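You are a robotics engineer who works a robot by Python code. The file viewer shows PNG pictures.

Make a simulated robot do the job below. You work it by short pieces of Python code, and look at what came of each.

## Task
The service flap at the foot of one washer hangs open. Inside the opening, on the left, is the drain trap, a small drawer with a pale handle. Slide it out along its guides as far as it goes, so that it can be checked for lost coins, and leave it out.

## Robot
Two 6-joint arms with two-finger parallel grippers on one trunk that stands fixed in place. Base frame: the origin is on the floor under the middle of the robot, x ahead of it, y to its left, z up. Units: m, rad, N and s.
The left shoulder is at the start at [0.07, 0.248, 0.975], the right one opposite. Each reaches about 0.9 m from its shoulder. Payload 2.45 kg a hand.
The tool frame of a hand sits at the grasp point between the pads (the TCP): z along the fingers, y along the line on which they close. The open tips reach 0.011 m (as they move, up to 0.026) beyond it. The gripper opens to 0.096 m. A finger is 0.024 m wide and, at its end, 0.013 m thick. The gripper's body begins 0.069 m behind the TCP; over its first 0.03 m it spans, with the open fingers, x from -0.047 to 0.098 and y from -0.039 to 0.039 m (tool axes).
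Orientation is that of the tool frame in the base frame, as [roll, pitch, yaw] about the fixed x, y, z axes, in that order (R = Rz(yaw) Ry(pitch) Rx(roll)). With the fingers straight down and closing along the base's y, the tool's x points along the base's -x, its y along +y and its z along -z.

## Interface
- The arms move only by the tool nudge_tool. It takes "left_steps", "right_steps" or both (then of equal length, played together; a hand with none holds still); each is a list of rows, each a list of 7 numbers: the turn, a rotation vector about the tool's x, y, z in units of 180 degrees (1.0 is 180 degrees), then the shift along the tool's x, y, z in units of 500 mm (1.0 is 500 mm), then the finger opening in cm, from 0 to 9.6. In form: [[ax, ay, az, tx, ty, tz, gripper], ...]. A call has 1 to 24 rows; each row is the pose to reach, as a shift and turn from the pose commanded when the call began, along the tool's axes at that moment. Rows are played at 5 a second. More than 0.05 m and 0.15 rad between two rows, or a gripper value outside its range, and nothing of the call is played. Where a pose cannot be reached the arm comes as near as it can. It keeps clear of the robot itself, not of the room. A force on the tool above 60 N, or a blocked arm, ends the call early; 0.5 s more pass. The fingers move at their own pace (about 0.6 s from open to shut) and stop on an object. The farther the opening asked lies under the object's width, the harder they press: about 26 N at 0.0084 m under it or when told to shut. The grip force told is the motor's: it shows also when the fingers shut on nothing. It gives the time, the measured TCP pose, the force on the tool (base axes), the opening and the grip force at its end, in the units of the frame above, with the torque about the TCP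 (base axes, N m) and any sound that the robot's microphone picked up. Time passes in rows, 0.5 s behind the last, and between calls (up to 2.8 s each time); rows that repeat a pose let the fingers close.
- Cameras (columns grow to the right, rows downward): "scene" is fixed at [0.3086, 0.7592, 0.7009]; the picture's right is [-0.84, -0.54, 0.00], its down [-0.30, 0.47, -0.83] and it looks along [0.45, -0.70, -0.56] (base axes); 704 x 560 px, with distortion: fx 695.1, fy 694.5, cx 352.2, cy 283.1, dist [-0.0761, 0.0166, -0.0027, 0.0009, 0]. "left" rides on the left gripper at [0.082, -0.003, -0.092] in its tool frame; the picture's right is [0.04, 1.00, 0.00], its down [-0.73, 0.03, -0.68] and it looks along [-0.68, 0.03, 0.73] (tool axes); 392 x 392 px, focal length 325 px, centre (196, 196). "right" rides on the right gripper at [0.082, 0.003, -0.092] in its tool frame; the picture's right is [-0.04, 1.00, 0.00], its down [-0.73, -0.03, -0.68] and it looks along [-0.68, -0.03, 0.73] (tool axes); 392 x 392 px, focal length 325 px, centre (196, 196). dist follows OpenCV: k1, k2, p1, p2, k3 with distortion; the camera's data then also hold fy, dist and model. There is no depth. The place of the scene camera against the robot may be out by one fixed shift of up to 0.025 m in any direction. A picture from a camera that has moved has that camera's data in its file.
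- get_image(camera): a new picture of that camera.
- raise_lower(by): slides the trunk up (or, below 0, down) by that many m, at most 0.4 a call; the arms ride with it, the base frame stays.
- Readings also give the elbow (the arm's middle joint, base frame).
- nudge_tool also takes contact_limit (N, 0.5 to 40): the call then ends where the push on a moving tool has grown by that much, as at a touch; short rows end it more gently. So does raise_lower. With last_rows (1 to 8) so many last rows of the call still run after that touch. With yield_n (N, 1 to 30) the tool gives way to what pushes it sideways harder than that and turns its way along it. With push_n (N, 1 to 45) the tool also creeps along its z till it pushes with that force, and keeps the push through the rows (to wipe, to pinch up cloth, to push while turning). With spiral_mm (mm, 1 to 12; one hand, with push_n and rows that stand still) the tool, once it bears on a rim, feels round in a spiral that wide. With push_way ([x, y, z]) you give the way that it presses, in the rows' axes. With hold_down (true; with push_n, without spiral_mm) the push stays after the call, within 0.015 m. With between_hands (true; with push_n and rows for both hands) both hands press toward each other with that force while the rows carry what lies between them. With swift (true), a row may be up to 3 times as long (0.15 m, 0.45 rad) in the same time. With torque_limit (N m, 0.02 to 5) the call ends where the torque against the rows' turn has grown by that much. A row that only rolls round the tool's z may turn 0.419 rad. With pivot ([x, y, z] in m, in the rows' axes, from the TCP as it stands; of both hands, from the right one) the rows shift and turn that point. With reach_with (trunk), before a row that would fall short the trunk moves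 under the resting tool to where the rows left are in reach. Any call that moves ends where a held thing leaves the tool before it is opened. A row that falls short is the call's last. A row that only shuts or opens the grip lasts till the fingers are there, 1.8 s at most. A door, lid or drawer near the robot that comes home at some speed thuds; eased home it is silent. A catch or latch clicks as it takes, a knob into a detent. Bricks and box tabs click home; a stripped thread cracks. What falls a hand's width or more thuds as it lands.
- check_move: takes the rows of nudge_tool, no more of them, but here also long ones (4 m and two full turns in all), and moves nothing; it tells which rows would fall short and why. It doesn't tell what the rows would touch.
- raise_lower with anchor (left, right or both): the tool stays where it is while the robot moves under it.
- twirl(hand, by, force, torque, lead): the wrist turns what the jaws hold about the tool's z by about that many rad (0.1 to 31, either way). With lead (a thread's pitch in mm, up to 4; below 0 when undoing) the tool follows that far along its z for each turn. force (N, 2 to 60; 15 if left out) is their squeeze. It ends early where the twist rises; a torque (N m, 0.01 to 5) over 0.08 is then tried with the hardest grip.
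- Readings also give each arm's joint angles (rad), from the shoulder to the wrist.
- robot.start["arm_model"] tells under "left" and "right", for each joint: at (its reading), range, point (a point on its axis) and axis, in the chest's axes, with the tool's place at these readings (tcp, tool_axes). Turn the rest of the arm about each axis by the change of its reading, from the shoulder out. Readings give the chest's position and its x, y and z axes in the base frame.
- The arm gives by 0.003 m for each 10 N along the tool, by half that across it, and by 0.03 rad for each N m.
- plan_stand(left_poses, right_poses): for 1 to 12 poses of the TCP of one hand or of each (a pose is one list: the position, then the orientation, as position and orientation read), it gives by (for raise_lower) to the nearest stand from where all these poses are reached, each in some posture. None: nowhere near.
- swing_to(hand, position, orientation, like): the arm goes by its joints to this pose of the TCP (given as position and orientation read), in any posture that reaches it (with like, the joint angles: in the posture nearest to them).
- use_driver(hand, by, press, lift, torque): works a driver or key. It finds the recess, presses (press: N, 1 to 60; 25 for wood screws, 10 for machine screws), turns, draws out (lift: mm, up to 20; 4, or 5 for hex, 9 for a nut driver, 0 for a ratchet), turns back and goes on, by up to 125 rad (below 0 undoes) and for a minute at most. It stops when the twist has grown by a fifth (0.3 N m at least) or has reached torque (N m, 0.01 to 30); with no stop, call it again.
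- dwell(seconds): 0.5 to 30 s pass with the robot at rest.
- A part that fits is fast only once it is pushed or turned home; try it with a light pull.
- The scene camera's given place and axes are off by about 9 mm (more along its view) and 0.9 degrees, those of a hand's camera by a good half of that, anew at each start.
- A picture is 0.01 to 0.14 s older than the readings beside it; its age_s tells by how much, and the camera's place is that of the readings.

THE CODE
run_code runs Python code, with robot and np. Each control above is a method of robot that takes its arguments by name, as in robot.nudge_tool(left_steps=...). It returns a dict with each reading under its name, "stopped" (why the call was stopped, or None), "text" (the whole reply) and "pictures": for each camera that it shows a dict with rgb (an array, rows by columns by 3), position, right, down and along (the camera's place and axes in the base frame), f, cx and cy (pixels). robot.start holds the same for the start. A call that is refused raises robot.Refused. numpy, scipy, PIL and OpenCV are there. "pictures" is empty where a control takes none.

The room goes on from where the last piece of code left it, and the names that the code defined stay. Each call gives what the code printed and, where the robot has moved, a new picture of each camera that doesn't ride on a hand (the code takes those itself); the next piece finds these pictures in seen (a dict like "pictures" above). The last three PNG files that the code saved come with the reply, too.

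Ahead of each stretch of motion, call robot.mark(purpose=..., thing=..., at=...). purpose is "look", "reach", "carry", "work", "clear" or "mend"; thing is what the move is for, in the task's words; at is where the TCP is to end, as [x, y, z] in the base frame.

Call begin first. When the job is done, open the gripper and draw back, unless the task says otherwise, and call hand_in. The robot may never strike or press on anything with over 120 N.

Request:
begin()

```text
The code runs in /workdir/runs/start0.
t: 0.0
left_position: [0.3178, 0.4018, 0.3804]
left_orientation: [-3.14, -0.001, -3.141]
left_contact_force: [-0.5, -0.3, -0.3]
left_wrist_torque: [0.0, 0.01, -0.01]
left_finger_gap: 0.0959
left_finger_force: 0.2
left_joint angles: [1.408, 0.463, 0.0, 1.778, -0.206, 0.363, -0.265]
left_elbow: [0.3983, 0.4164, 0.8914]
right_position: [0.5559, 0.0123, 0.3742]
right_orientation: [-3.14, 0.0, 3.141]
right_contact_force: [-0.9, 0.4, 0.1]
right_wrist_torque: [0.0, -0.01, 0.01]
right_finger_gap: 0.0958
right_finger_force: 0.1
right_joint angles: [1.187, -0.412, 0.0, 0.607, -0.262, -0.623, 0.599]
right_elbow: [0.3768, -0.0993, 0.8159]
trunk travel left (down, up): [-0.46, 0.38]
chest position: [0.0033, 0.0021, 0.9756]
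chest axes: [[1.0, -0.0002, -0.0039], [0.0002, 1.0, -0.0018], [0.0039, 0.0018, 1.0]]
at 0 s; pictures: scene
```

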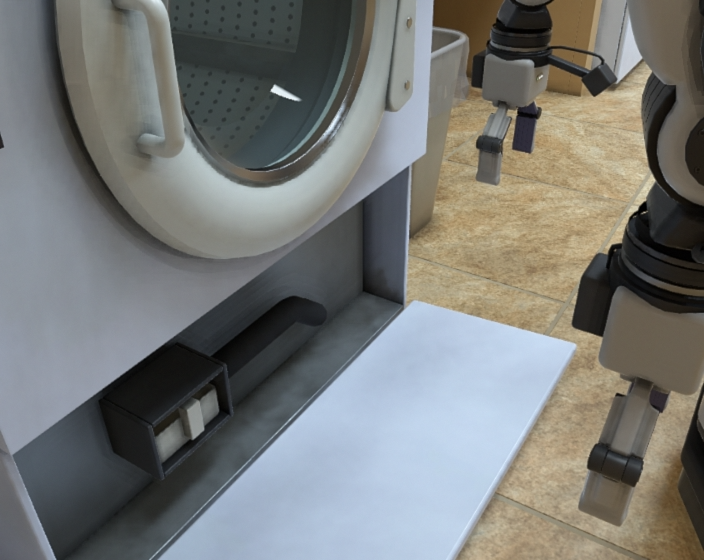

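```python
import json
from PIL import Image
print(robot.start.keys())
print(robot.start['text'])
print(robot.start['arm_model'])
pics={}
for c in ['scene','left','right']:
    r=robot.get_image(camera=c)
    p=r['pictures'][c]
    pics[c]=p
    print(c,{k:v for k,v in p.items() if k!='rgb'})
    im=Image.fromarray(p['rgb'])
    im=im.resize((im.width*2,im.height*2),Image.LANCZOS)
    im.save(f'{c}0.png')
```

```text
dict_keys(['stopped', 'text', 't', 'left_position', 'left_orientation', 'left_contact_force', 'left_wrist_torque', 'left_finger_gap', 'left_finger_force', 'left_joint angles', 'left_elbow', 'right_position', 'right_orientation', 'right_contact_force', 'right_wrist_torque', 'right_finger_gap', 'right_finger_force', 'right_joint angles', 'right_elbow', 'trunk travel left (down, up)', 'chest position', 'chest axes', 'pictures', 'arm_model'])
t: 0.0
left_position: [0.3178, 0.4018, 0.3804]
left_orientation: [-3.14, -0.001, -3.141]
left_contact_force: [-0.5, -0.3, -0.3]
left_wrist_torque: [0.0, 0.01, -0.01]
left_finger_gap: 0.0959
left_finger_force: 0.2
left_joint angles: [1.408, 0.463, 0.0, 1.778, -0.206, 0.363, -0.265]
left_elbow: [0.3983, 0.4164, 0.8914]
right_position: [0.5559, 0.0123, 0.3742]
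right_orientation: [-3.14, 0.0, 3.141]
right_contact_force: [-0.9, 0.4, 0.1]
right_wrist_torque: [0.0, -0.01, 0.01]
right_finger_gap: 0.0958
right_finger_force: 0.1
right_joint angles: [1.187, -0.412, 0.0, 0.607, -0.262, -0.623, 0.599]
right_elbow: [0.3768, -0.0993, 0.8159]
trunk travel left (down, up): [-0.46, 0.38]
chest position: [0.0033, 0.0021, 0.9756]
chest axes: [[1.0, -0.0002, -0.0039], [0.0002, 1.0, -0.0018], [0.0039, 0.0018, 1.0]]
{'left': {'at': [1.40918, 0.46216, 0.0, 1.77919, -0.20543, 0.3632, -0.26459], 'range': [[-1.15192, 2.96706], [-0.40143, 2.56563], [0.0, 0.0], [0.03491, 2.51327], [-2.86234, 2.86234], [-2.00713, 2.00713], [-3.00197, 3.00197]], 'point': [[0.0662, 0.1742, 0.0008], [0.0662, 0.2465, 0.001], [0.1659, 0.2968, -0.0148], [0.3935, 0.4142, -0.0822], [0.3858, 0.4187, -0.1861], [0.3146, 0.3995, -0.3845], [0.315, 0.3997, -0.4395]], 'axis': [[0.0, -1.0, -0.0018], [0.1571, -0.0018, 0.9876], [0.0, 0.0, 0.0], [-0.4403, 0.895, 0.0716], [0.3365, 0.0906, 0.9373], [0.2612, -0.9653, -0.0005], [-0.0069, -0.0024, 1.0]], 'slides': [False, False, False, False, False, False, False], 'tcp': [0.316, 0.4, -0.591], 'tool_axes': [[-1.0, 0.0003, -0.0069], [0.0003, 1.0, 0.0024], [0.0069, 0.0024, -1.0]]}, 'right': {'at': [1.18752, -0.41172, 0.0, 0.60685, -0.26128, -0.62308, 0.59935], 'range': [[-1.15192, 2.96706], [-0.40143, 2.56563], [0.0, 0.0], [0.03491, 2.51327], [-2.86234, 2.86234], [-2.00713, 2.00713], [-3.00197, 3.00197]], 'point': [[0.0662, -0.1777, 0.0002], [0.0662, -0.25, 0.0001], [0.1622, -0.2048, -0.0381], [0.3746, -0.0993, -0.156], [0.4477, -0.0594, -0.2188], [0.551, 0.0104, -0.3898], [0.5514, 0.0106, -0.4448]], 'axis': [[0.0, -1.0, -0.0018], [-0.3703, 0.0017, -0.9289], [0.0, 0.0, 0.0], [-0.3717, 0.9162, 0.1498], [0.4881, 0.3301, -0.8079], [0.5631, -0.8264,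 0.0025], [0.0073, 0.0019, -1.0]], 'slides': [False, False, False, False, False, False, False], 'tcp': [0.5525, 0.0109, -0.5964], 'tool_axes': [[-1.0, 0.0013, -0.0073], [0.0013, 1.0, 0.002], [0.0073, 0.0019, -1.0]]}}
scene {'position': array([0.3086, 0.7592, 0.7009]), 'right': array([-0.8421, -0.5394,  0.    ]), 'down': array([-0.302 ,  0.4714, -0.8286]), 'along': array([ 0.4469, -0.6977, -0.5598]), 'f': 695.1, 'cx': 352.2, 'cy': 283.1, 'fy': 694.5, 'dist': array([-0.0761,  0.0166, -0.0027,  0.0009,  0.    ]), 'model': 'radial', 'age_s': 0.058}
left {'position': array([0.2379, 0.3975, 0.4719]), 'right': array([-0.0391,  0.9992, -0.0026]), 'down': array([0.7337, 0.0305, 0.6788]), 'along': array([ 0.6784,  0.0247, -0.7343]), 'f': 324.6, 'cx': 196.0, 'cy': 196.0, 'age_s': 0.033}
right {'position': array([0.4737, 0.0156, 0.4657]), 'right': array([ 0.0412,  0.9991, -0.0014]), 'down': array([ 0.7333, -0.0293,  0.6792]), 'along': array([ 0.6786, -0.0291, -0.7339]), 'f': 324.6, 'cx': 196.0, 'cy': 196.0, 'age_s': 0.035}
at 0 s; pictures: scene0.png, left0.png, right0.png
```

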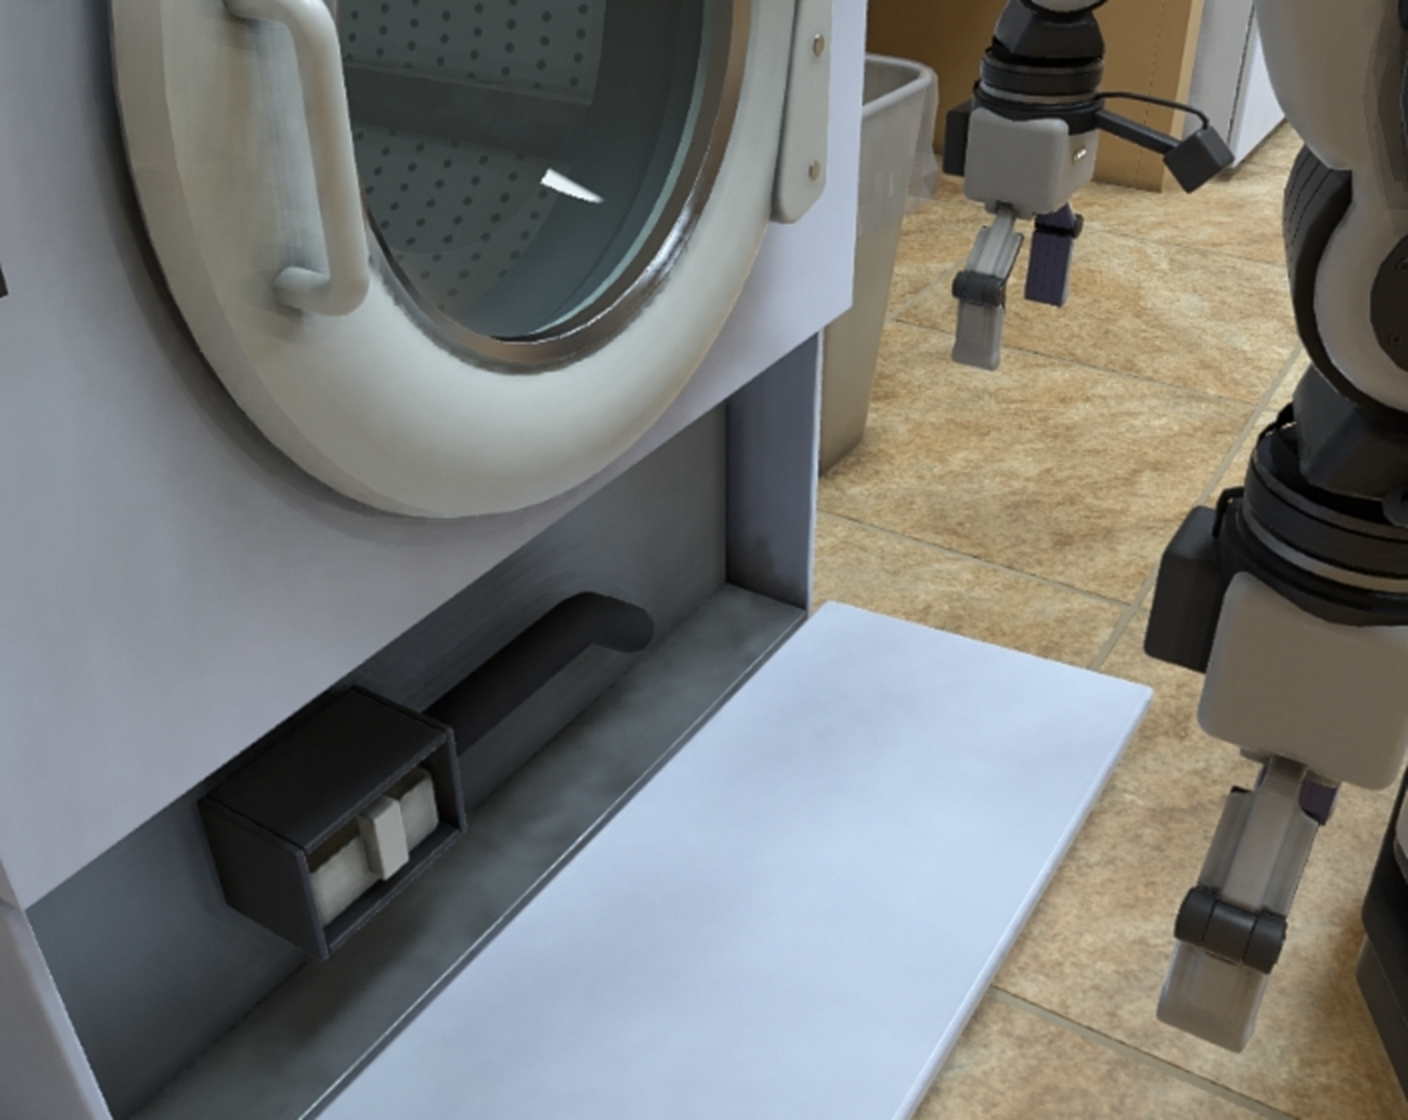

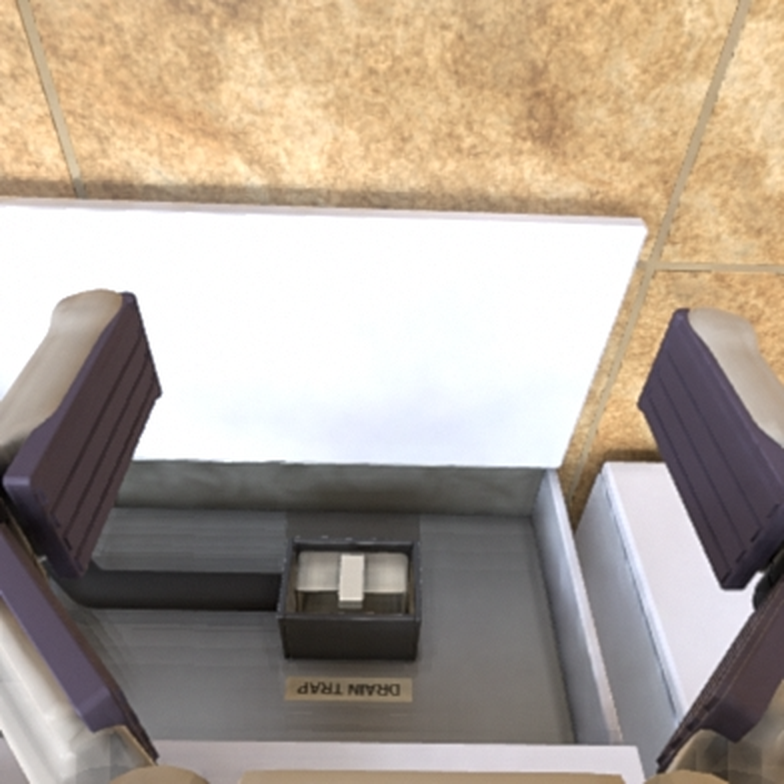

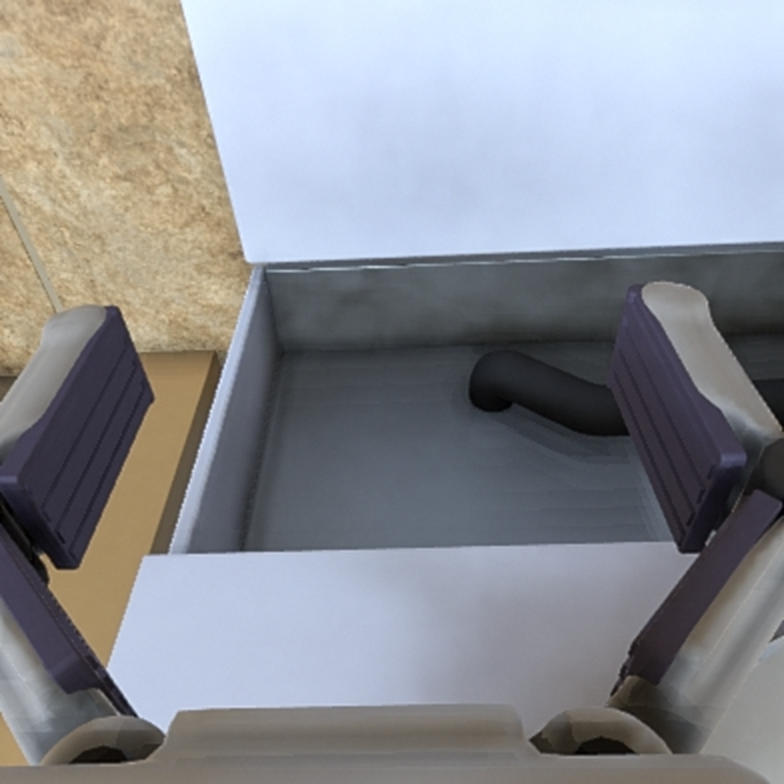

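```python
import cv2
from PIL import ImageDraw
def crop(p,x0,y0,x1,y1,s,name,gamma=1.0,grid=10):
    a=p['rgb'][y0:y1,x0:x1].astype(float)/255
    a=(a**gamma*255).astype(np.uint8)
    im=Image.fromarray(a).resize(((x1-x0)*s,(y1-y0)*s),Image.BICUBIC)
    d=ImageDraw.Draw(im)
    for x in range((x0//grid+1)*grid,x1,grid):
        d.line([((x-x0+.5)*s,0),((x-x0+.5)*s,8)],fill=(255,255,0)); d.text(((x-x0+.5)*s+2,8),str(x),fill=(255,255,0))
    for y in range((y0//grid+1)*grid,y1,grid):
        d.line([(0,(y-y0+.5)*s),(8,(y-y0+.5)*s)],fill=(255,255,0)); d.text((10,(y-y0+.5)*s-4),str(y),fill=(255,255,0))
    im.save(name)
crop(pics['scene'],90,330,250,490,6,'c_scene.png',0.7)
crop(pics['left'],125,255,225,355,10,'c_left.png',0.8)
```

```text
at 0 s; pictures: c_scene.png, c_left.png
```

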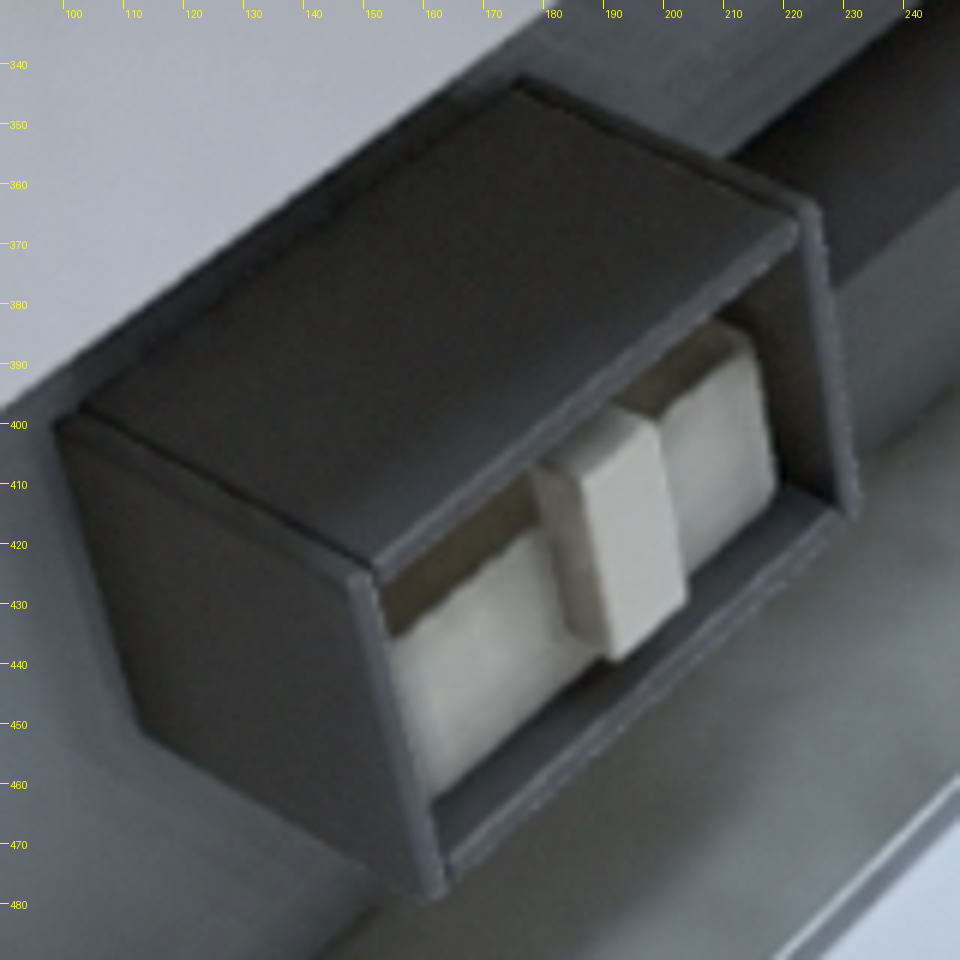

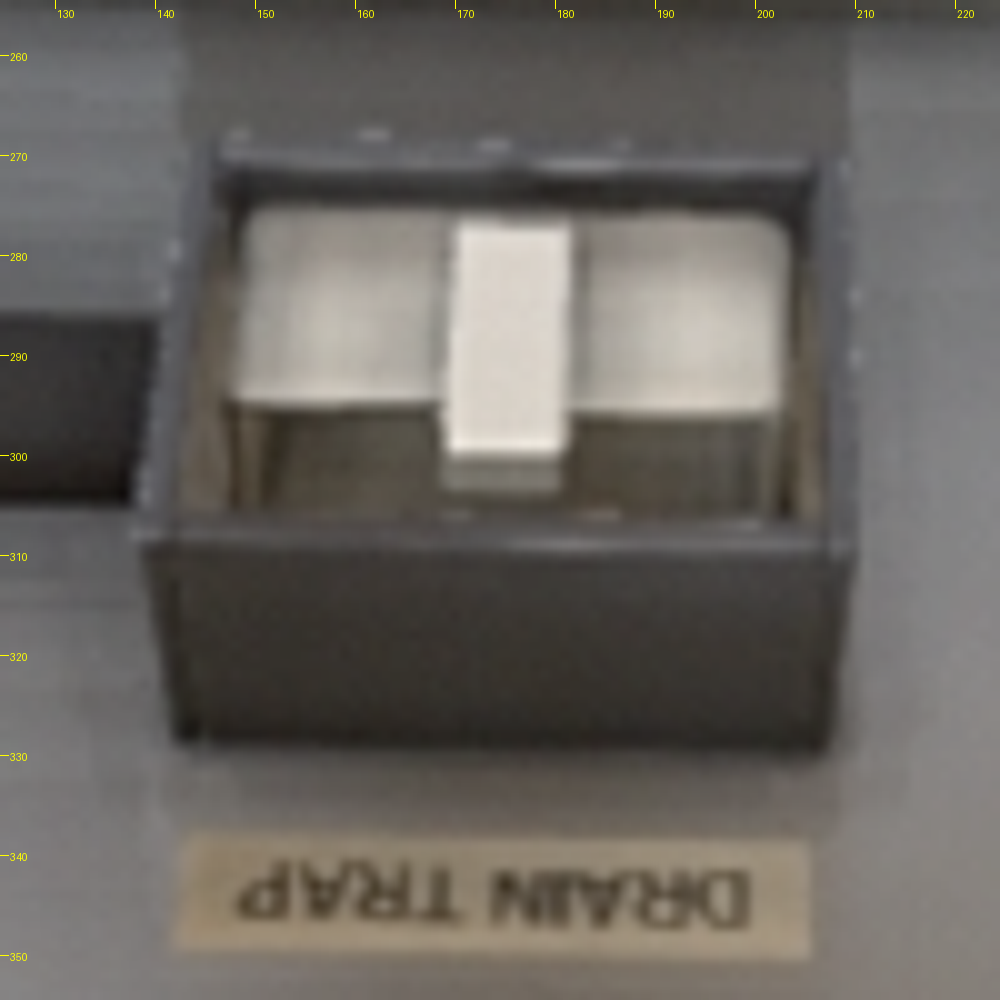

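```python
def ray(p,u,v):
    if 'dist' in p:
        K=np.array([[p['f'],0,p['cx']],[0,p['fy'],p['cy']],[0,0,1]])
        x,y=cv2.undistortPoints(np.array([[[u,v]]],float),K,np.array(p['dist']))[0,0]
    else:
        x=(u-p['cx'])/p['f']; y=(v-p['cy'])/p['f']
    d=x*np.array(p['right'])+y*np.array(p['down'])+np.array(p['along'])
    return np.array(p['position']),d/np.linalg.norm(d)
def tri(*obs):
    A=np.zeros((3,3));b=np.zeros(3);R=[]
    for p,u,v in obs:
        o,d=ray(p,u,v);M=np.eye(3)-np.outer(d,d);A+=M;b+=M@o;R.append((o,M))
    X=np.linalg.solve(A,b)
    return X,[round(float(np.linalg.norm(M@(X-o))),4) for o,M in R]
def proj(p,X):
    d=np.array(X)-p['position'];x=d@p['right']/(d@p['along']);y=d@p['down']/(d@p['along'])
    if 'dist' in p:
        K=np.array([[p['f'],0,p['cx']],[0,p['fy'],p['cy']],[0,0,1]])
        return cv2.projectPoints(np.array([[x,y,1.]]),np.zeros(3),np.zeros(3),K,np.array(p['dist']))[0][0,0]
    return np.array([x*p['f']+p['cx'],y*p['f']+p['cy']])
np.set_printoptions(precision=4,suppress=True)
S,L,Rr=pics['scene'],pics['left'],pics['right']
C={'hFTL':((148,425),(210,310)),'hFTR':((225.5,363),(138,308.5)),'hFBL':((161,479),(209,270)),'hFBR':((233,415),(144,268.5)),
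'hBTL':((98.5,400),(207.5,330)),'hBTR':((176,342),(142,329)),
'kFTL':((186.5,409),(181,299.7)),'kFTR':((199,399.5),(169.2,299.5)),'kFBL':((192,439.5),(181.5,277)),'kFBR':((204,429),(170.3,276.7)),'kBTL':((178,406),(180.5,303.5)),
'drawerTR':((214.5,387),(148,294.7)),'drawerBR':((219,412),(149.5,275)),
'openTL':((9,454),(318,373))}
for k,(a,b) in C.items():
    print(k,*tri((S,*a),(L,*b)))
for k,(a,b) in {'flapHingeR':((414.5,300.5),(123,131)),'openBR':((404,305),(133,133)),'backBR':((363,290),(141,175)),'panelBR':((426,152),(73,277))}.items():
    print(k,*tri((S,*a),(Rr,*b)))
```

```text
hFTL [0.7594 0.4451 0.1891] [0.0064, 0.0064]
hFTR [0.7605 0.3223 0.1869] [0.0084, 0.0084]
hFBL [0.7591 0.4459 0.107 ] [0.0069, 0.0069]
hFBR [0.7602 0.3229 0.1048] [0.0087, 0.0087]
hBTL [0.8336 0.4465 0.1886] [0.0079, 0.0079]
hBTR [0.8367 0.3242 0.1867] [0.0093, 0.0093]
kFTL [0.7564 0.3945 0.1725] [0.0065, 0.0065]
kFTR [0.7566 0.3744 0.1717] [0.0074, 0.0074]
kFBL [0.7577 0.3941 0.1247] [0.0072, 0.0072]
kFBR [0.7584 0.3734 0.1238] [0.0076, 0.0076]
kBTL [0.7693 0.3944 0.1716] [0.0076, 0.0076]
drawerTR [0.7714 0.335  0.1539] [0.0083, 0.0083]
drawerBR [0.7729 0.333  0.111 ] [0.0084, 0.0084]
openTL [0.7323 0.5951 0.2978] [0.0052, 0.0052]
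flapHingeR [ 0.7432 -0.1134  0.0122] [0.0026, 0.0026]
openBR [ 0.7543 -0.1001  0.0048] [0.0006, 0.0006]
backBR [ 0.8383 -0.0997  0.0071] [0.0028, 0.0028]
panelBR [ 0.7385 -0.1145  0.2861] [0.0026, 0.0026]
at 0 s; pictures: none, as the robot has not moved
```

```python
from scipy.spatial.transform import Rotation as Rot
from scipy.optimize import least_squares
def Rtilt(th,yaw=0):
    th=np.radians(th)
    z=np.array([np.cos(th),0,-np.sin(th)]);y=np.array([0,1.,0]);x=np.cross(y,z)
    return Rot.from_euler('z',yaw,degrees=True).as_matrix()@np.c_[x,y,z]
def rpy(R): return Rot.from_matrix(R).as_euler('xyz')
for th in [5,10,15,20,25,30,40]:
    R=Rtilt(th)
    poses=[[x,0.384,0.147,*map(float,rpy(R))] for x in (0.765,0.70,0.62,0.56)]
    try:
        r=robot.plan_stand(left_poses=poses)
        print(th,r['text'])
    except Exception as e: print(th,e)
AM=robot.start['arm_model']
chest0=np.array(robot.start['chest position']);CA=np.array(robot.start['chest axes'])
def fk(side,q,dz=0):
    m=AM[side];T=np.eye(4);pts=[]
    for i in range(7):
        p=np.array(m['point'][i]);a=np.array(m['axis'][i])
        pts.append((T@np.r_[p,1])[:3])
        if np.linalg.norm(a)<.5: continue
        Rj=Rot.from_rotvec(a/np.linalg.norm(a)*(q[i]-m['at'][i])).as_matrix()
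        Tj=np.eye(4);Tj[:3,:3]=Rj;Tj[:3,3]=p-Rj@p;T=T@Tj
    tcp=(T@np.r_[m['tcp'],1])[:3];Rt=T[:3,:3]@np.array(m['tool_axes']).T
    o=chest0+[0,0,dz]
    return o+CA.T@tcp,CA.T@Rt,np.array([o+CA.T@p for p in pts])
def ik(side,P,R,q0,dz=0):
    idx=[0,1,3,4,5,6];rg=np.array(AM[side]['range'])[idx]
    def f(x):
        q=np.zeros(7);q[idx]=x;p,Rt,_=fk(side,q,dz)
        return np.r_[p-P,0.3*Rot.from_matrix(Rt@R.T).as_rotvec()]
    x0=np.clip(np.array(q0)[idx],rg[:,0]+1e-4,rg[:,1]-1e-4)
    s=least_squares(f,x0,bounds=(rg[:,0],rg[:,1]))
    q=np.zeros(7);q[idx]=s.x
    return q,np.linalg.norm(s.fun)
for side in ['left','right']:
    q=np.array(AM[side]['at']);P,R,pts=fk(side,q);print(side,P)
    for dz in np.arange(0,-0.47,-0.05):
        q,e=ik(side,P,R,q,dz);print(round(dz,2),q,round(e,4),fk(side,q,dz)[2][3])
```

```text
5 by: -0.4
10 by: -0.4
15 by: -0.4
20 by: -0.4
25 by: -0.4
30 by: -0.4
40 by: -0.4
left [0.3171 0.401  0.3826]
0.0 [ 1.4092  0.4622  0.      1.7792 -0.2054  0.3632 -0.2646] 0.0 [0.3966 0.4161 0.8911]
-0.05 [ 1.556   0.5441  0.      1.9335 -0.0235  0.3783 -0.5224] 0.0 [0.3906 0.443  0.8901]
-0.1 [ 1.7146  0.6431  0.      2.0699  0.2217  0.3952 -0.8437] 0.0 [0.3716 0.4739 0.8882]
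-0.15 [ 1.8921  0.7623  0.      2.1893  0.5337  0.4398 -1.2279] 0.0 [0.3372 0.508  0.8823]
-0.2 [ 2.0967  0.9041  0.      2.2909  0.8581  0.5459 -1.6137] 0.0 [0.2861 0.5439 0.8657]
-0.25 [ 2.3364  1.0703  0.      2.3727  1.1255  0.7368 -1.922 ] 0.0 [0.2211 0.5782 0.8285]
-0.3 [ 2.6185  1.2639  0.      2.4322  1.3202  1.0182 -2.1257] 0.0 [0.1532 0.6068 0.7587]
-0.35 [ 2.9671  1.5263  0.      2.4661  1.4588  1.4266 -2.2345] 0.0003 [0.103  0.624  0.6369]
-0.4 [ 2.9671  1.2092  0.      2.4632  1.6606  1.1996 -2.2352] 0.0113 [0.1232 0.6001 0.7014]
-0.45 [ 2.9671  0.9387  0.      2.4214  1.8831  1.0369 -2.3295] 0.0306 [0.1387 0.5517 0.7391]
right [0.5535 0.0118 0.377 ]
0.0 [ 1.1717 -0.4014  0.      0.5742 -0.2445 -0.6406  0.5714] 0.0051 [ 0.3761 -0.1011  0.8129]
-0.05 [ 1.3588 -0.4014  0.      0.8191 -0.0799 -0.5658  0.4625] 0.0234 [ 0.4011 -0.1011  0.8227]
-0.1 [ 1.5139 -0.4014  0.      0.9898  0.0888 -0.5447  0.3257] 0.0388 [ 0.4131 -0.1011  0.8252]
-0.15 [ 1.6544 -0.4014  0.      1.1201  0.2375 -0.56    0.1974] 0.0517 [ 0.4168 -0.1011  0.8238]
-0.2 [ 1.7859 -0.4014  0.      1.2209  0.3511 -0.602   0.0975] 0.0621 [ 0.414  -0.1011  0.8194]
-0.25 [ 1.9105 -0.4014  0.      1.2969  0.4273 -0.6633  0.0314] 0.0701 [ 0.4059 -0.1011  0.8119]
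-0.3 [ 2.0288 -0.4014  0.      1.3499  0.4717 -0.7388 -0.0042] 0.0758 [ 0.3934 -0.1011  0.801 ]
-0.35 [ 2.1402 -0.4014  0.      1.3807  0.492  -0.8254 -0.0155] 0.0791 [ 0.3775 -0.1011  0.7862]
-0.4 [ 2.2435 -0.4014  0.      1.3893  0.4955 -0.9209 -0.0083] 0.08 [ 0.3593 -0.1011  0.7671]
-0.45 [ 2.3371 -0.4014  0.      1.3756  0.488  -1.0238  0.0126] 0.0786 [ 0.3402 -0.1011  0.7434]
at 0 s; pictures: scene
```

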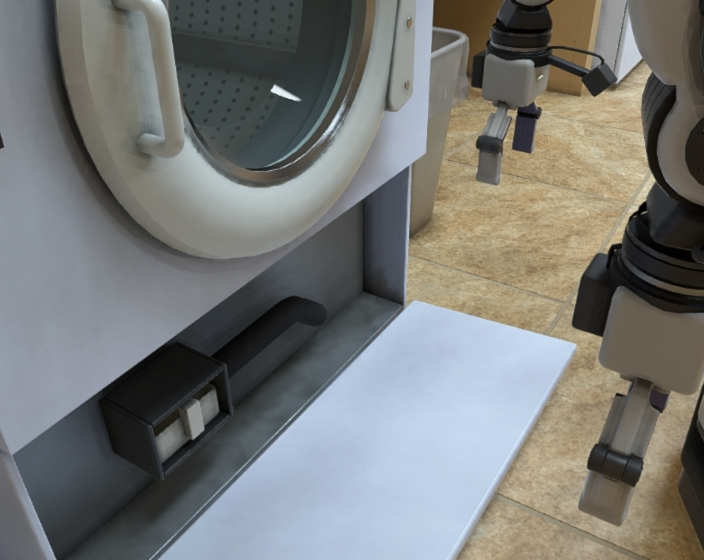

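```python
def onplane(p,u,v,ax,val):
    o,d=ray(p,u,v);return o+d*(val-o[ax])/d[ax]
# flap outer edge: intersect scene ray with plane of left-camera line
o,d1=ray(L,20,99);_,d2=ray(L,320,109);n=np.cross(d1,d2)
for uv in [(575,345),(500,480),(457,557)]:
    os_,ds=ray(S,*uv);print('flap edge',os_+ds*((o-os_)@n)/(ds@n))
for x in (0.62,0.64,0.66,0.68): print('door handle',onplane(S,178,148,0,x),'door bottom',onplane(S,230,256,0,x+0.04))
print('base',onplane(S,682,490,2,0.0),onplane(S,682,470,2,0.1))
for s in ['left','right']:
    P=np.array(robot.start[s+'_position']);print(s,proj(S,P+[0,0.048+0.013,-0.011]),proj(S,P+[0,-0.048,-0.011]))
def pose(r,s): return np.array(r[s+'_position']),Rot.from_euler('xyz',r[s+'_orientation']).as_matrix()
cmd={s:pose(robot.start,s) for s in ['left','right']}
def row(s,P,R,g):
    P0,R0=cmd[s]
    return [*map(float,Rot.from_matrix(R0.T@R).as_rotvec()/np.pi),*map(float,R0.T@(P-P0)/0.5),float(g)]
def ease(n):
    t=np.arange(1,n+1)/n
    return 0.35*t+0.65*(0.5-0.5*np.cos(np.pi*t))
def line(s,P1,R1,n,g0,g1):
    P0,R0=cmd[s];rv=Rot.from_matrix(R0.T@R1).as_rotvec()
    return [(P0+(np.array(P1)-P0)*a,R0@Rot.from_rotvec(rv*a).as_matrix(),g0+(g1-g0)*a) for a in ease(n)]
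TH=15
wl=line('left',[0.53,0.386,0.55],Rtilt(TH),13,9.6,6.0)
wr=line('right',[0.51,-0.12,0.55],cmd['right'][1],13,9.6,9.6)
ls=[row('left',*w) for w in wl];rs=[row('right',*w) for w in wr]
print(robot.check_move(left_steps=ls,right_steps=rs)['text'])
for s,ws in (('left',wl),('right',wr)):
    q=np.array(AM[s]['at'])
    for P,R,g in ws:
        q,e=ik(s,P,R,q);print(s,P,q,round(e,4),fk(s,q)[2][3])
    if s=='left': ql=q
for x in np.arange(0.53,0.78,0.04):
    ql,e=ik('left',np.array([x,0.384,0.147]),Rtilt(TH),ql,-0.38);print(round(x,2),ql,round(e,4),fk('left',ql,-0.38)[2][3])
```

```text
flap edge [ 0.4636 -0.112   0.0345]
flap edge [0.4555 0.2035 0.0476]
flap edge [0.4513 0.3311 0.0548]
door handle [0.62   0.4759 0.5286] door bottom [0.66   0.3998 0.3956]
door handle [0.64   0.4577 0.5175] door bottom [0.68   0.3793 0.3782]
door handle [0.66   0.4395 0.5064] door bottom [0.7    0.3589 0.3609]
door handle [0.68   0.4213 0.4953] door bottom [0.72   0.3384 0.3435]
base [0.2615 0.0566 0.    ] [0.2742 0.1274 0.1   ]
left [613.8273 509.595 ] [657.4529 399.4459]
right [496.1652 177.876 ] [530.5796 145.8933]
every row is in reach
left [0.3255 0.4012 0.3866] [ 1.4195  0.4701  0.      1.7916 -0.2306  0.4066 -0.249 ] 0.0 [0.3961 0.4187 0.8947]
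left [0.3371 0.4004 0.3958] [ 1.4401  0.4833  0.      1.8252 -0.2493  0.4881 -0.2485] 0.0 [0.3954 0.4231 0.9017]
left [0.3523 0.3992 0.408 ] [ 1.4625  0.4985  0.      1.8629 -0.2748  0.5924 -0.2464] 0.0 [0.3943 0.4282 0.9094]
left [0.3704 0.3979 0.4225] [ 1.4831  0.5131  0.      1.899  -0.3058  0.7146 -0.2418] 0.0 [0.393  0.433  0.9163]
left [0.3909 0.3964 0.4388] [ 1.4984  0.524   0.      1.9282 -0.3401  0.8489 -0.2338] 0.0 [0.3918 0.4365 0.9214]
left [0.4127 0.3947 0.4563] [ 1.5064  0.5281  0.      1.9461 -0.374   0.9887 -0.2217] 0.0 [0.3915 0.4379 0.924 ]
left [0.4351 0.3931 0.4741] [ 1.5071  0.5239  0.      1.9503 -0.4033  1.1274 -0.2058] 0.0 [0.3923 0.4365 0.9242]
left [0.4569 0.3914 0.4916] [ 1.5017  0.5118  0.      1.9409 -0.4244  1.2582 -0.1866] 0.0 [0.3943 0.4325 0.9223]
left [0.4774 0.3899 0.5079] [ 1.4926  0.4941  0.      1.9201 -0.4359  1.3751 -0.1658] 0.0 [0.397  0.4267 0.9191]
left [0.4955 0.3886 0.5224] [ 1.482   0.4741  0.      1.8919 -0.4388  1.4736 -0.145 ] 0.0 [0.3999 0.4201 0.9153]
left [0.5107 0.3874 0.5346] [ 1.472   0.4549  0.      1.8614 -0.4356  1.5511 -0.1261] 0.0 [0.4024 0.4136 0.9117]
left [0.5223 0.3866 0.5438] [ 1.4636  0.4392  0.      1.8337 -0.4296  1.6072 -0.1107] 0.0 [0.4044 0.4083 0.9086]
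left [0.53  0.386 0.55 ] [ 1.4578  0.4283  0.      1.8132 -0.4241  1.6428 -0.1001] 0.0 [0.4057 0.4046 0.9065]
right [0.5542 0.0075 0.3806] [ 1.1998 -0.4014  0.      0.6207 -0.2378 -0.6223  0.5719] 0.0035 [ 0.3806 -0.1011  0.8215]
right [0.5517 0.0003 0.3902] [ 1.2664 -0.4014  0.      0.7389 -0.2105 -0.5632  0.5641] 0.0042 [ 0.3902 -0.1011  0.8426]
right [ 0.5484 -0.0092  0.4028] [ 1.3391 -0.4014  0.      0.8641 -0.1743 -0.502   0.5454] 0.0045 [ 0.399  -0.1011  0.8663]
right [ 0.5445 -0.0205  0.4178] [ 1.4144 -0.4014  0.      0.9896 -0.1281 -0.4426  0.5134] 0.0044 [ 0.4063 -0.1011  0.8913]
right [ 0.5401 -0.0333  0.4347] [ 1.4897 -0.4014  0.      1.1113 -0.0709 -0.3876  0.4662] 0.0036 [ 0.4117 -0.1011  0.9169]
right [ 0.5354 -0.0469  0.4528] [ 1.5631 -0.4014  0.      1.2259 -0.0019 -0.3392  0.4035] 0.0021 [ 0.4151 -0.1011  0.9422]
right [ 0.5305 -0.0608  0.4714] [ 1.6329 -0.4013  0.      1.331   0.078  -0.2985  0.3263] 0.0001 [ 0.4167 -0.1012  0.9664]
right [ 0.5258 -0.0744  0.4895] [ 1.6949 -0.394   0.      1.4211  0.1743 -0.269   0.2234] 0.0 [ 0.4176 -0.1037  0.988 ]
right [ 0.5214 -0.0872  0.5064] [ 1.7499 -0.3848  0.      1.4984  0.2699 -0.248   0.1175] 0.0 [ 0.4177 -0.1069  1.0074]
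right [ 0.5175 -0.0985  0.5214] [ 1.797  -0.3746  0.      1.5625  0.355  -0.234   0.0201] 0.0 [ 0.4172 -0.1104  1.0241]
right [ 0.5142 -0.108   0.534 ] [ 1.8351 -0.3646  0.      1.6129  0.4226 -0.2254 -0.06  ] 0.0 [ 0.4165 -0.114   1.0376]
right [ 0.5117 -0.1152  0.5436] [ 1.8637 -0.3558  0.      1.6498  0.4705 -0.2204 -0.1187] 0.0 [ 0.4157 -0.117   1.0479]
right [ 0.51 -0.12  0.55] [ 1.8825 -0.3495  0.      1.6736  0.4998 -0.2177 -0.1558] 0.0 [ 0.415  -0.1193  1.0546]
0.53 [ 1.393   0.3932  0.      1.7406 -0.3925  1.6436 -0.065 ] 0.0 [0.4057 0.3925 0.5039]
0.57 [ 1.4144  0.3612  0.      1.6451 -0.359   1.5349 -0.0263] 0.0 [0.412  0.3813 0.5105]
0.61 [ 1.4231  0.3303  0.      1.5347 -0.3315  1.4225  0.0118] 0.0 [0.4166 0.3704 0.5129]
0.65 [ 1.4185  0.3011  0.      1.4072 -0.3102  1.3051  0.05  ] 0.0 [0.4196 0.36   0.5108]
0.69 [ 1.399   0.274   0.      1.2581 -0.2954  1.1804  0.09  ] 0.0 [0.4207 0.3502 0.5035]
0.73 [ 1.3608  0.249   0.      1.0786 -0.2884  1.0435  0.135 ] 0.0 [0.4193 0.3411 0.4896]
0.77 [ 1.2941  0.226   0.      0.8462 -0.2938  0.883   0.1932] 0.0 [0.4134 0.3327 0.466 ]
at 0 s; pictures: scene
```

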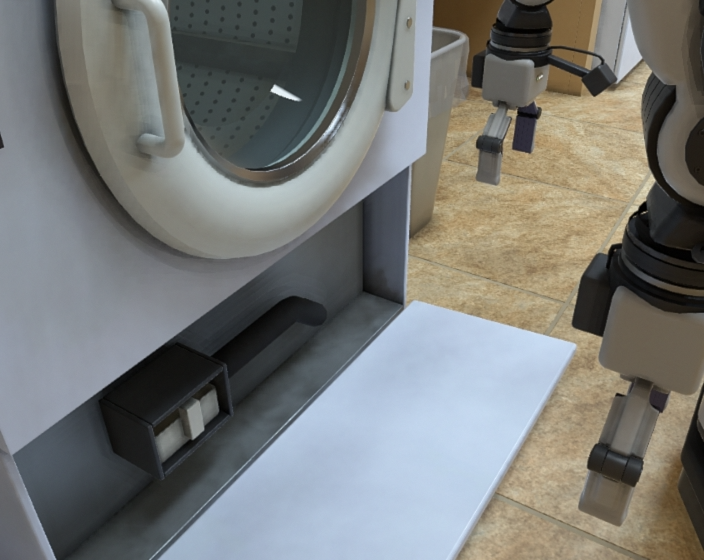

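```python
def play(left=None,right=None,**kw):
    a={}
    if left: a['left_steps']=[row('left',*w) for w in left]
    if right: a['right_steps']=[row('right',*w) for w in right]
    r=robot.nudge_tool(**a,**kw)
    for s,w in (('left',left),('right',right)):
        if w: cmd[s]=(w[-1][0],w[-1][1]) if (not r['stopped'] and 'yield_n' not in kw) else pose(r,s)
    print(r['text'])
    return r
def shot(c,name,s=2):
    p=robot.get_image(camera=c)['pictures'][c]
    im=Image.fromarray(p['rgb']);im.resize((im.width*s,im.height*s),Image.LANCZOS).save(name)
    return p
wl=line('left',[0.53,0.384,0.55],Rtilt(TH),13,9.6,5.0)
wr=line('right',[0.53,-0.15,0.55],cmd['right'][1],13,9.6,9.6)
ck=robot.check_move(left_steps=[row('left',*w) for w in wl],right_steps=[row('right',*w) for w in wr])['text'];print(ck)
assert 'every row is in reach' in ck
robot.mark(purpose='reach',thing='drain trap handle',at=[0.53,0.384,0.17])
r=play(wl,wr)
if not r['stopped'] and r['right_position'][2]>0.53 and r['left_position'][2]>0.53:
    r=robot.raise_lower(by=-0.38);print(r['text'])
    for s in cmd: cmd[s]=(cmd[s][0]+[0,0,-0.38],cmd[s][1])
    L1=shot('left','l1.png');R1=shot('right','r1.png')
```

```text
every row is in reach
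t: 3.8
left_position: [0.5305, 0.3834, 0.5501]
left_orientation: [3.121, 1.308, 3.118]
left_contact_force: [-0.4, -0.2, 0.3]
left_wrist_torque: [-0.03, -0.01, 0.01]
left_finger_gap: 0.0495
left_finger_force: 0.1
left_joint angles: [1.463, 0.424, 0.0, 1.833, -0.422, 1.658, -0.115]
left_elbow: [0.4063, 0.4028, 0.907]
right_position: [0.5281, -0.1521, 0.5519]
right_orientation: [-3.139, -0.002, 3.141]
right_contact_force: [0.2, 0.2, 0.1]
right_wrist_torque: [-0.01, 0.01, 0.01]
right_finger_gap: 0.0958
right_finger_force: 0.0
right_joint angles: [1.881, -0.257, 0.0, 1.658, 0.344, -0.225, -0.091]
right_elbow: [0.4253, -0.1527, 1.0576]
left joints allow a turn about the tool's z of: [2.793, -2.967]
right joints allow a turn about the tool's z of: [3.142, -2.967]
trunk travel left (down, up): [-0.46, 0.38]
chest position: [0.0034, 0.0016, 0.9756]
chest axes: [[1.0, 0.0, -0.0041], [0.0, 1.0, -0.0012], [0.0041, 0.0012, 1.0]]
t: 9.2
left_position: [0.5293, 0.382, 0.1713]
left_orientation: [3.121, 1.308, 3.118]
left_contact_force: [-0.2, -0.4, 0.0]
left_wrist_torque: [0.04, 0.03, -0.01]
left_finger_gap: 0.0495
left_finger_force: 0.0
left_joint angles: [1.463, 0.422, 0.0, 1.827, -0.421, 1.656, -0.112]
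left_elbow: [0.4066, 0.4032, 0.5292]
right_position: [0.5268, -0.1517, 0.1733]
right_orientation: [-3.139, -0.002, 3.141]
right_contact_force: [0.6, -0.4, 0.7]
right_wrist_torque: [0.0, -0.04, 0.02]
right_finger_gap: 0.0958
right_finger_force: 0.0
right_joint angles: [1.881, -0.257, 0.0, 1.653, 0.337, -0.229, -0.084]
right_elbow: [0.4281, -0.153, 0.6778]
trunk travel left (down, up): [-0.08, 0.76]
chest position: [0.0018, 0.0002, 0.5976]
chest axes: [[1.0, 0.0, -0.0041], [0.0, 1.0, -0.0012], [0.0041, 0.0012, 1.0]]
at 9 s; pictures: scene, l1.png, r1.png
```

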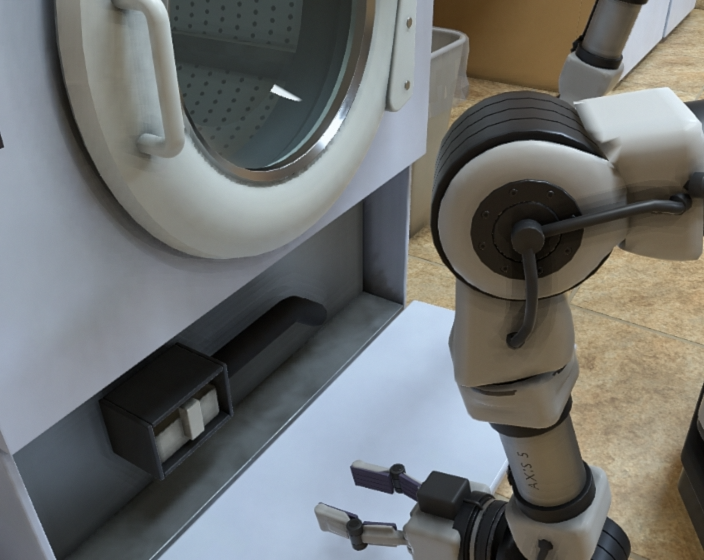

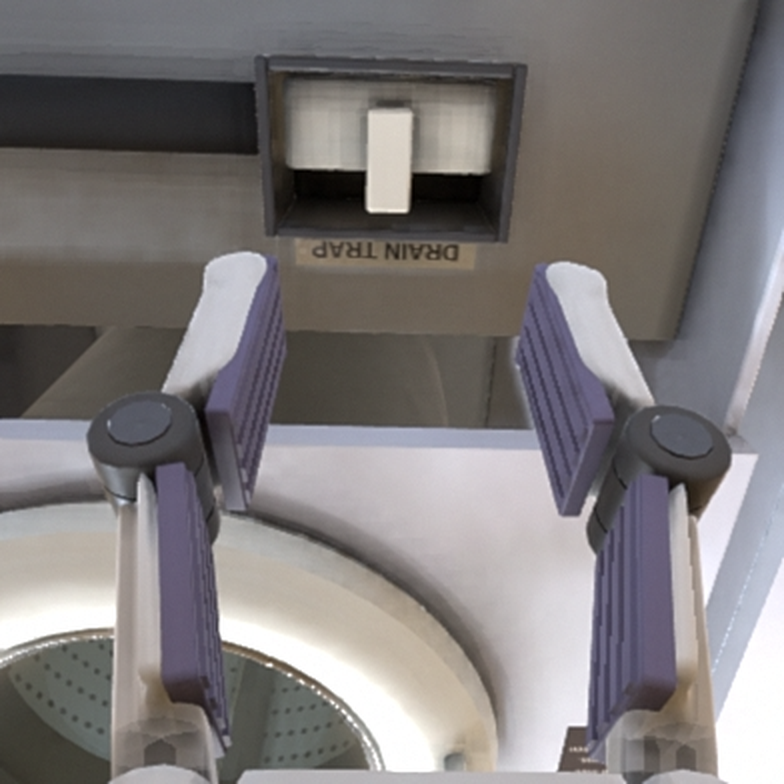

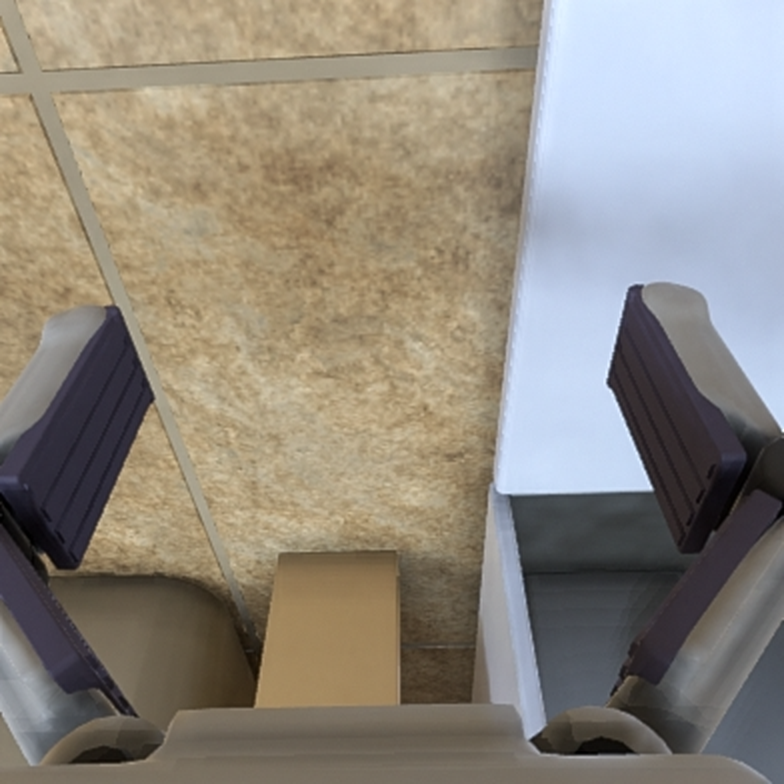

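```python
crop(L1,120,20,270,130,7,'c_l1.png',0.9)
crop(L1,90,115,320,270,5,'c_l1f.png',0.9)
S1=seen['scene']
crop(S1,300,440,480,560,6,'c_s1.png',0.9)
print({k:v for k,v in L1.items() if k!='rgb'})
```

```text
{'position': array([0.4201, 0.38  , 0.1153]), 'right': array([-0.0059,  0.9994, -0.0326]), 'down': array([-0.4653,  0.0261,  0.8848]), 'along': array([0.8851, 0.0203, 0.4649]), 'f': 324.6, 'cx': 196.0, 'cy': 196.0, 'age_s': 0.016}
at 9 s; pictures: c_l1.png, c_l1f.png, c_s1.png
```

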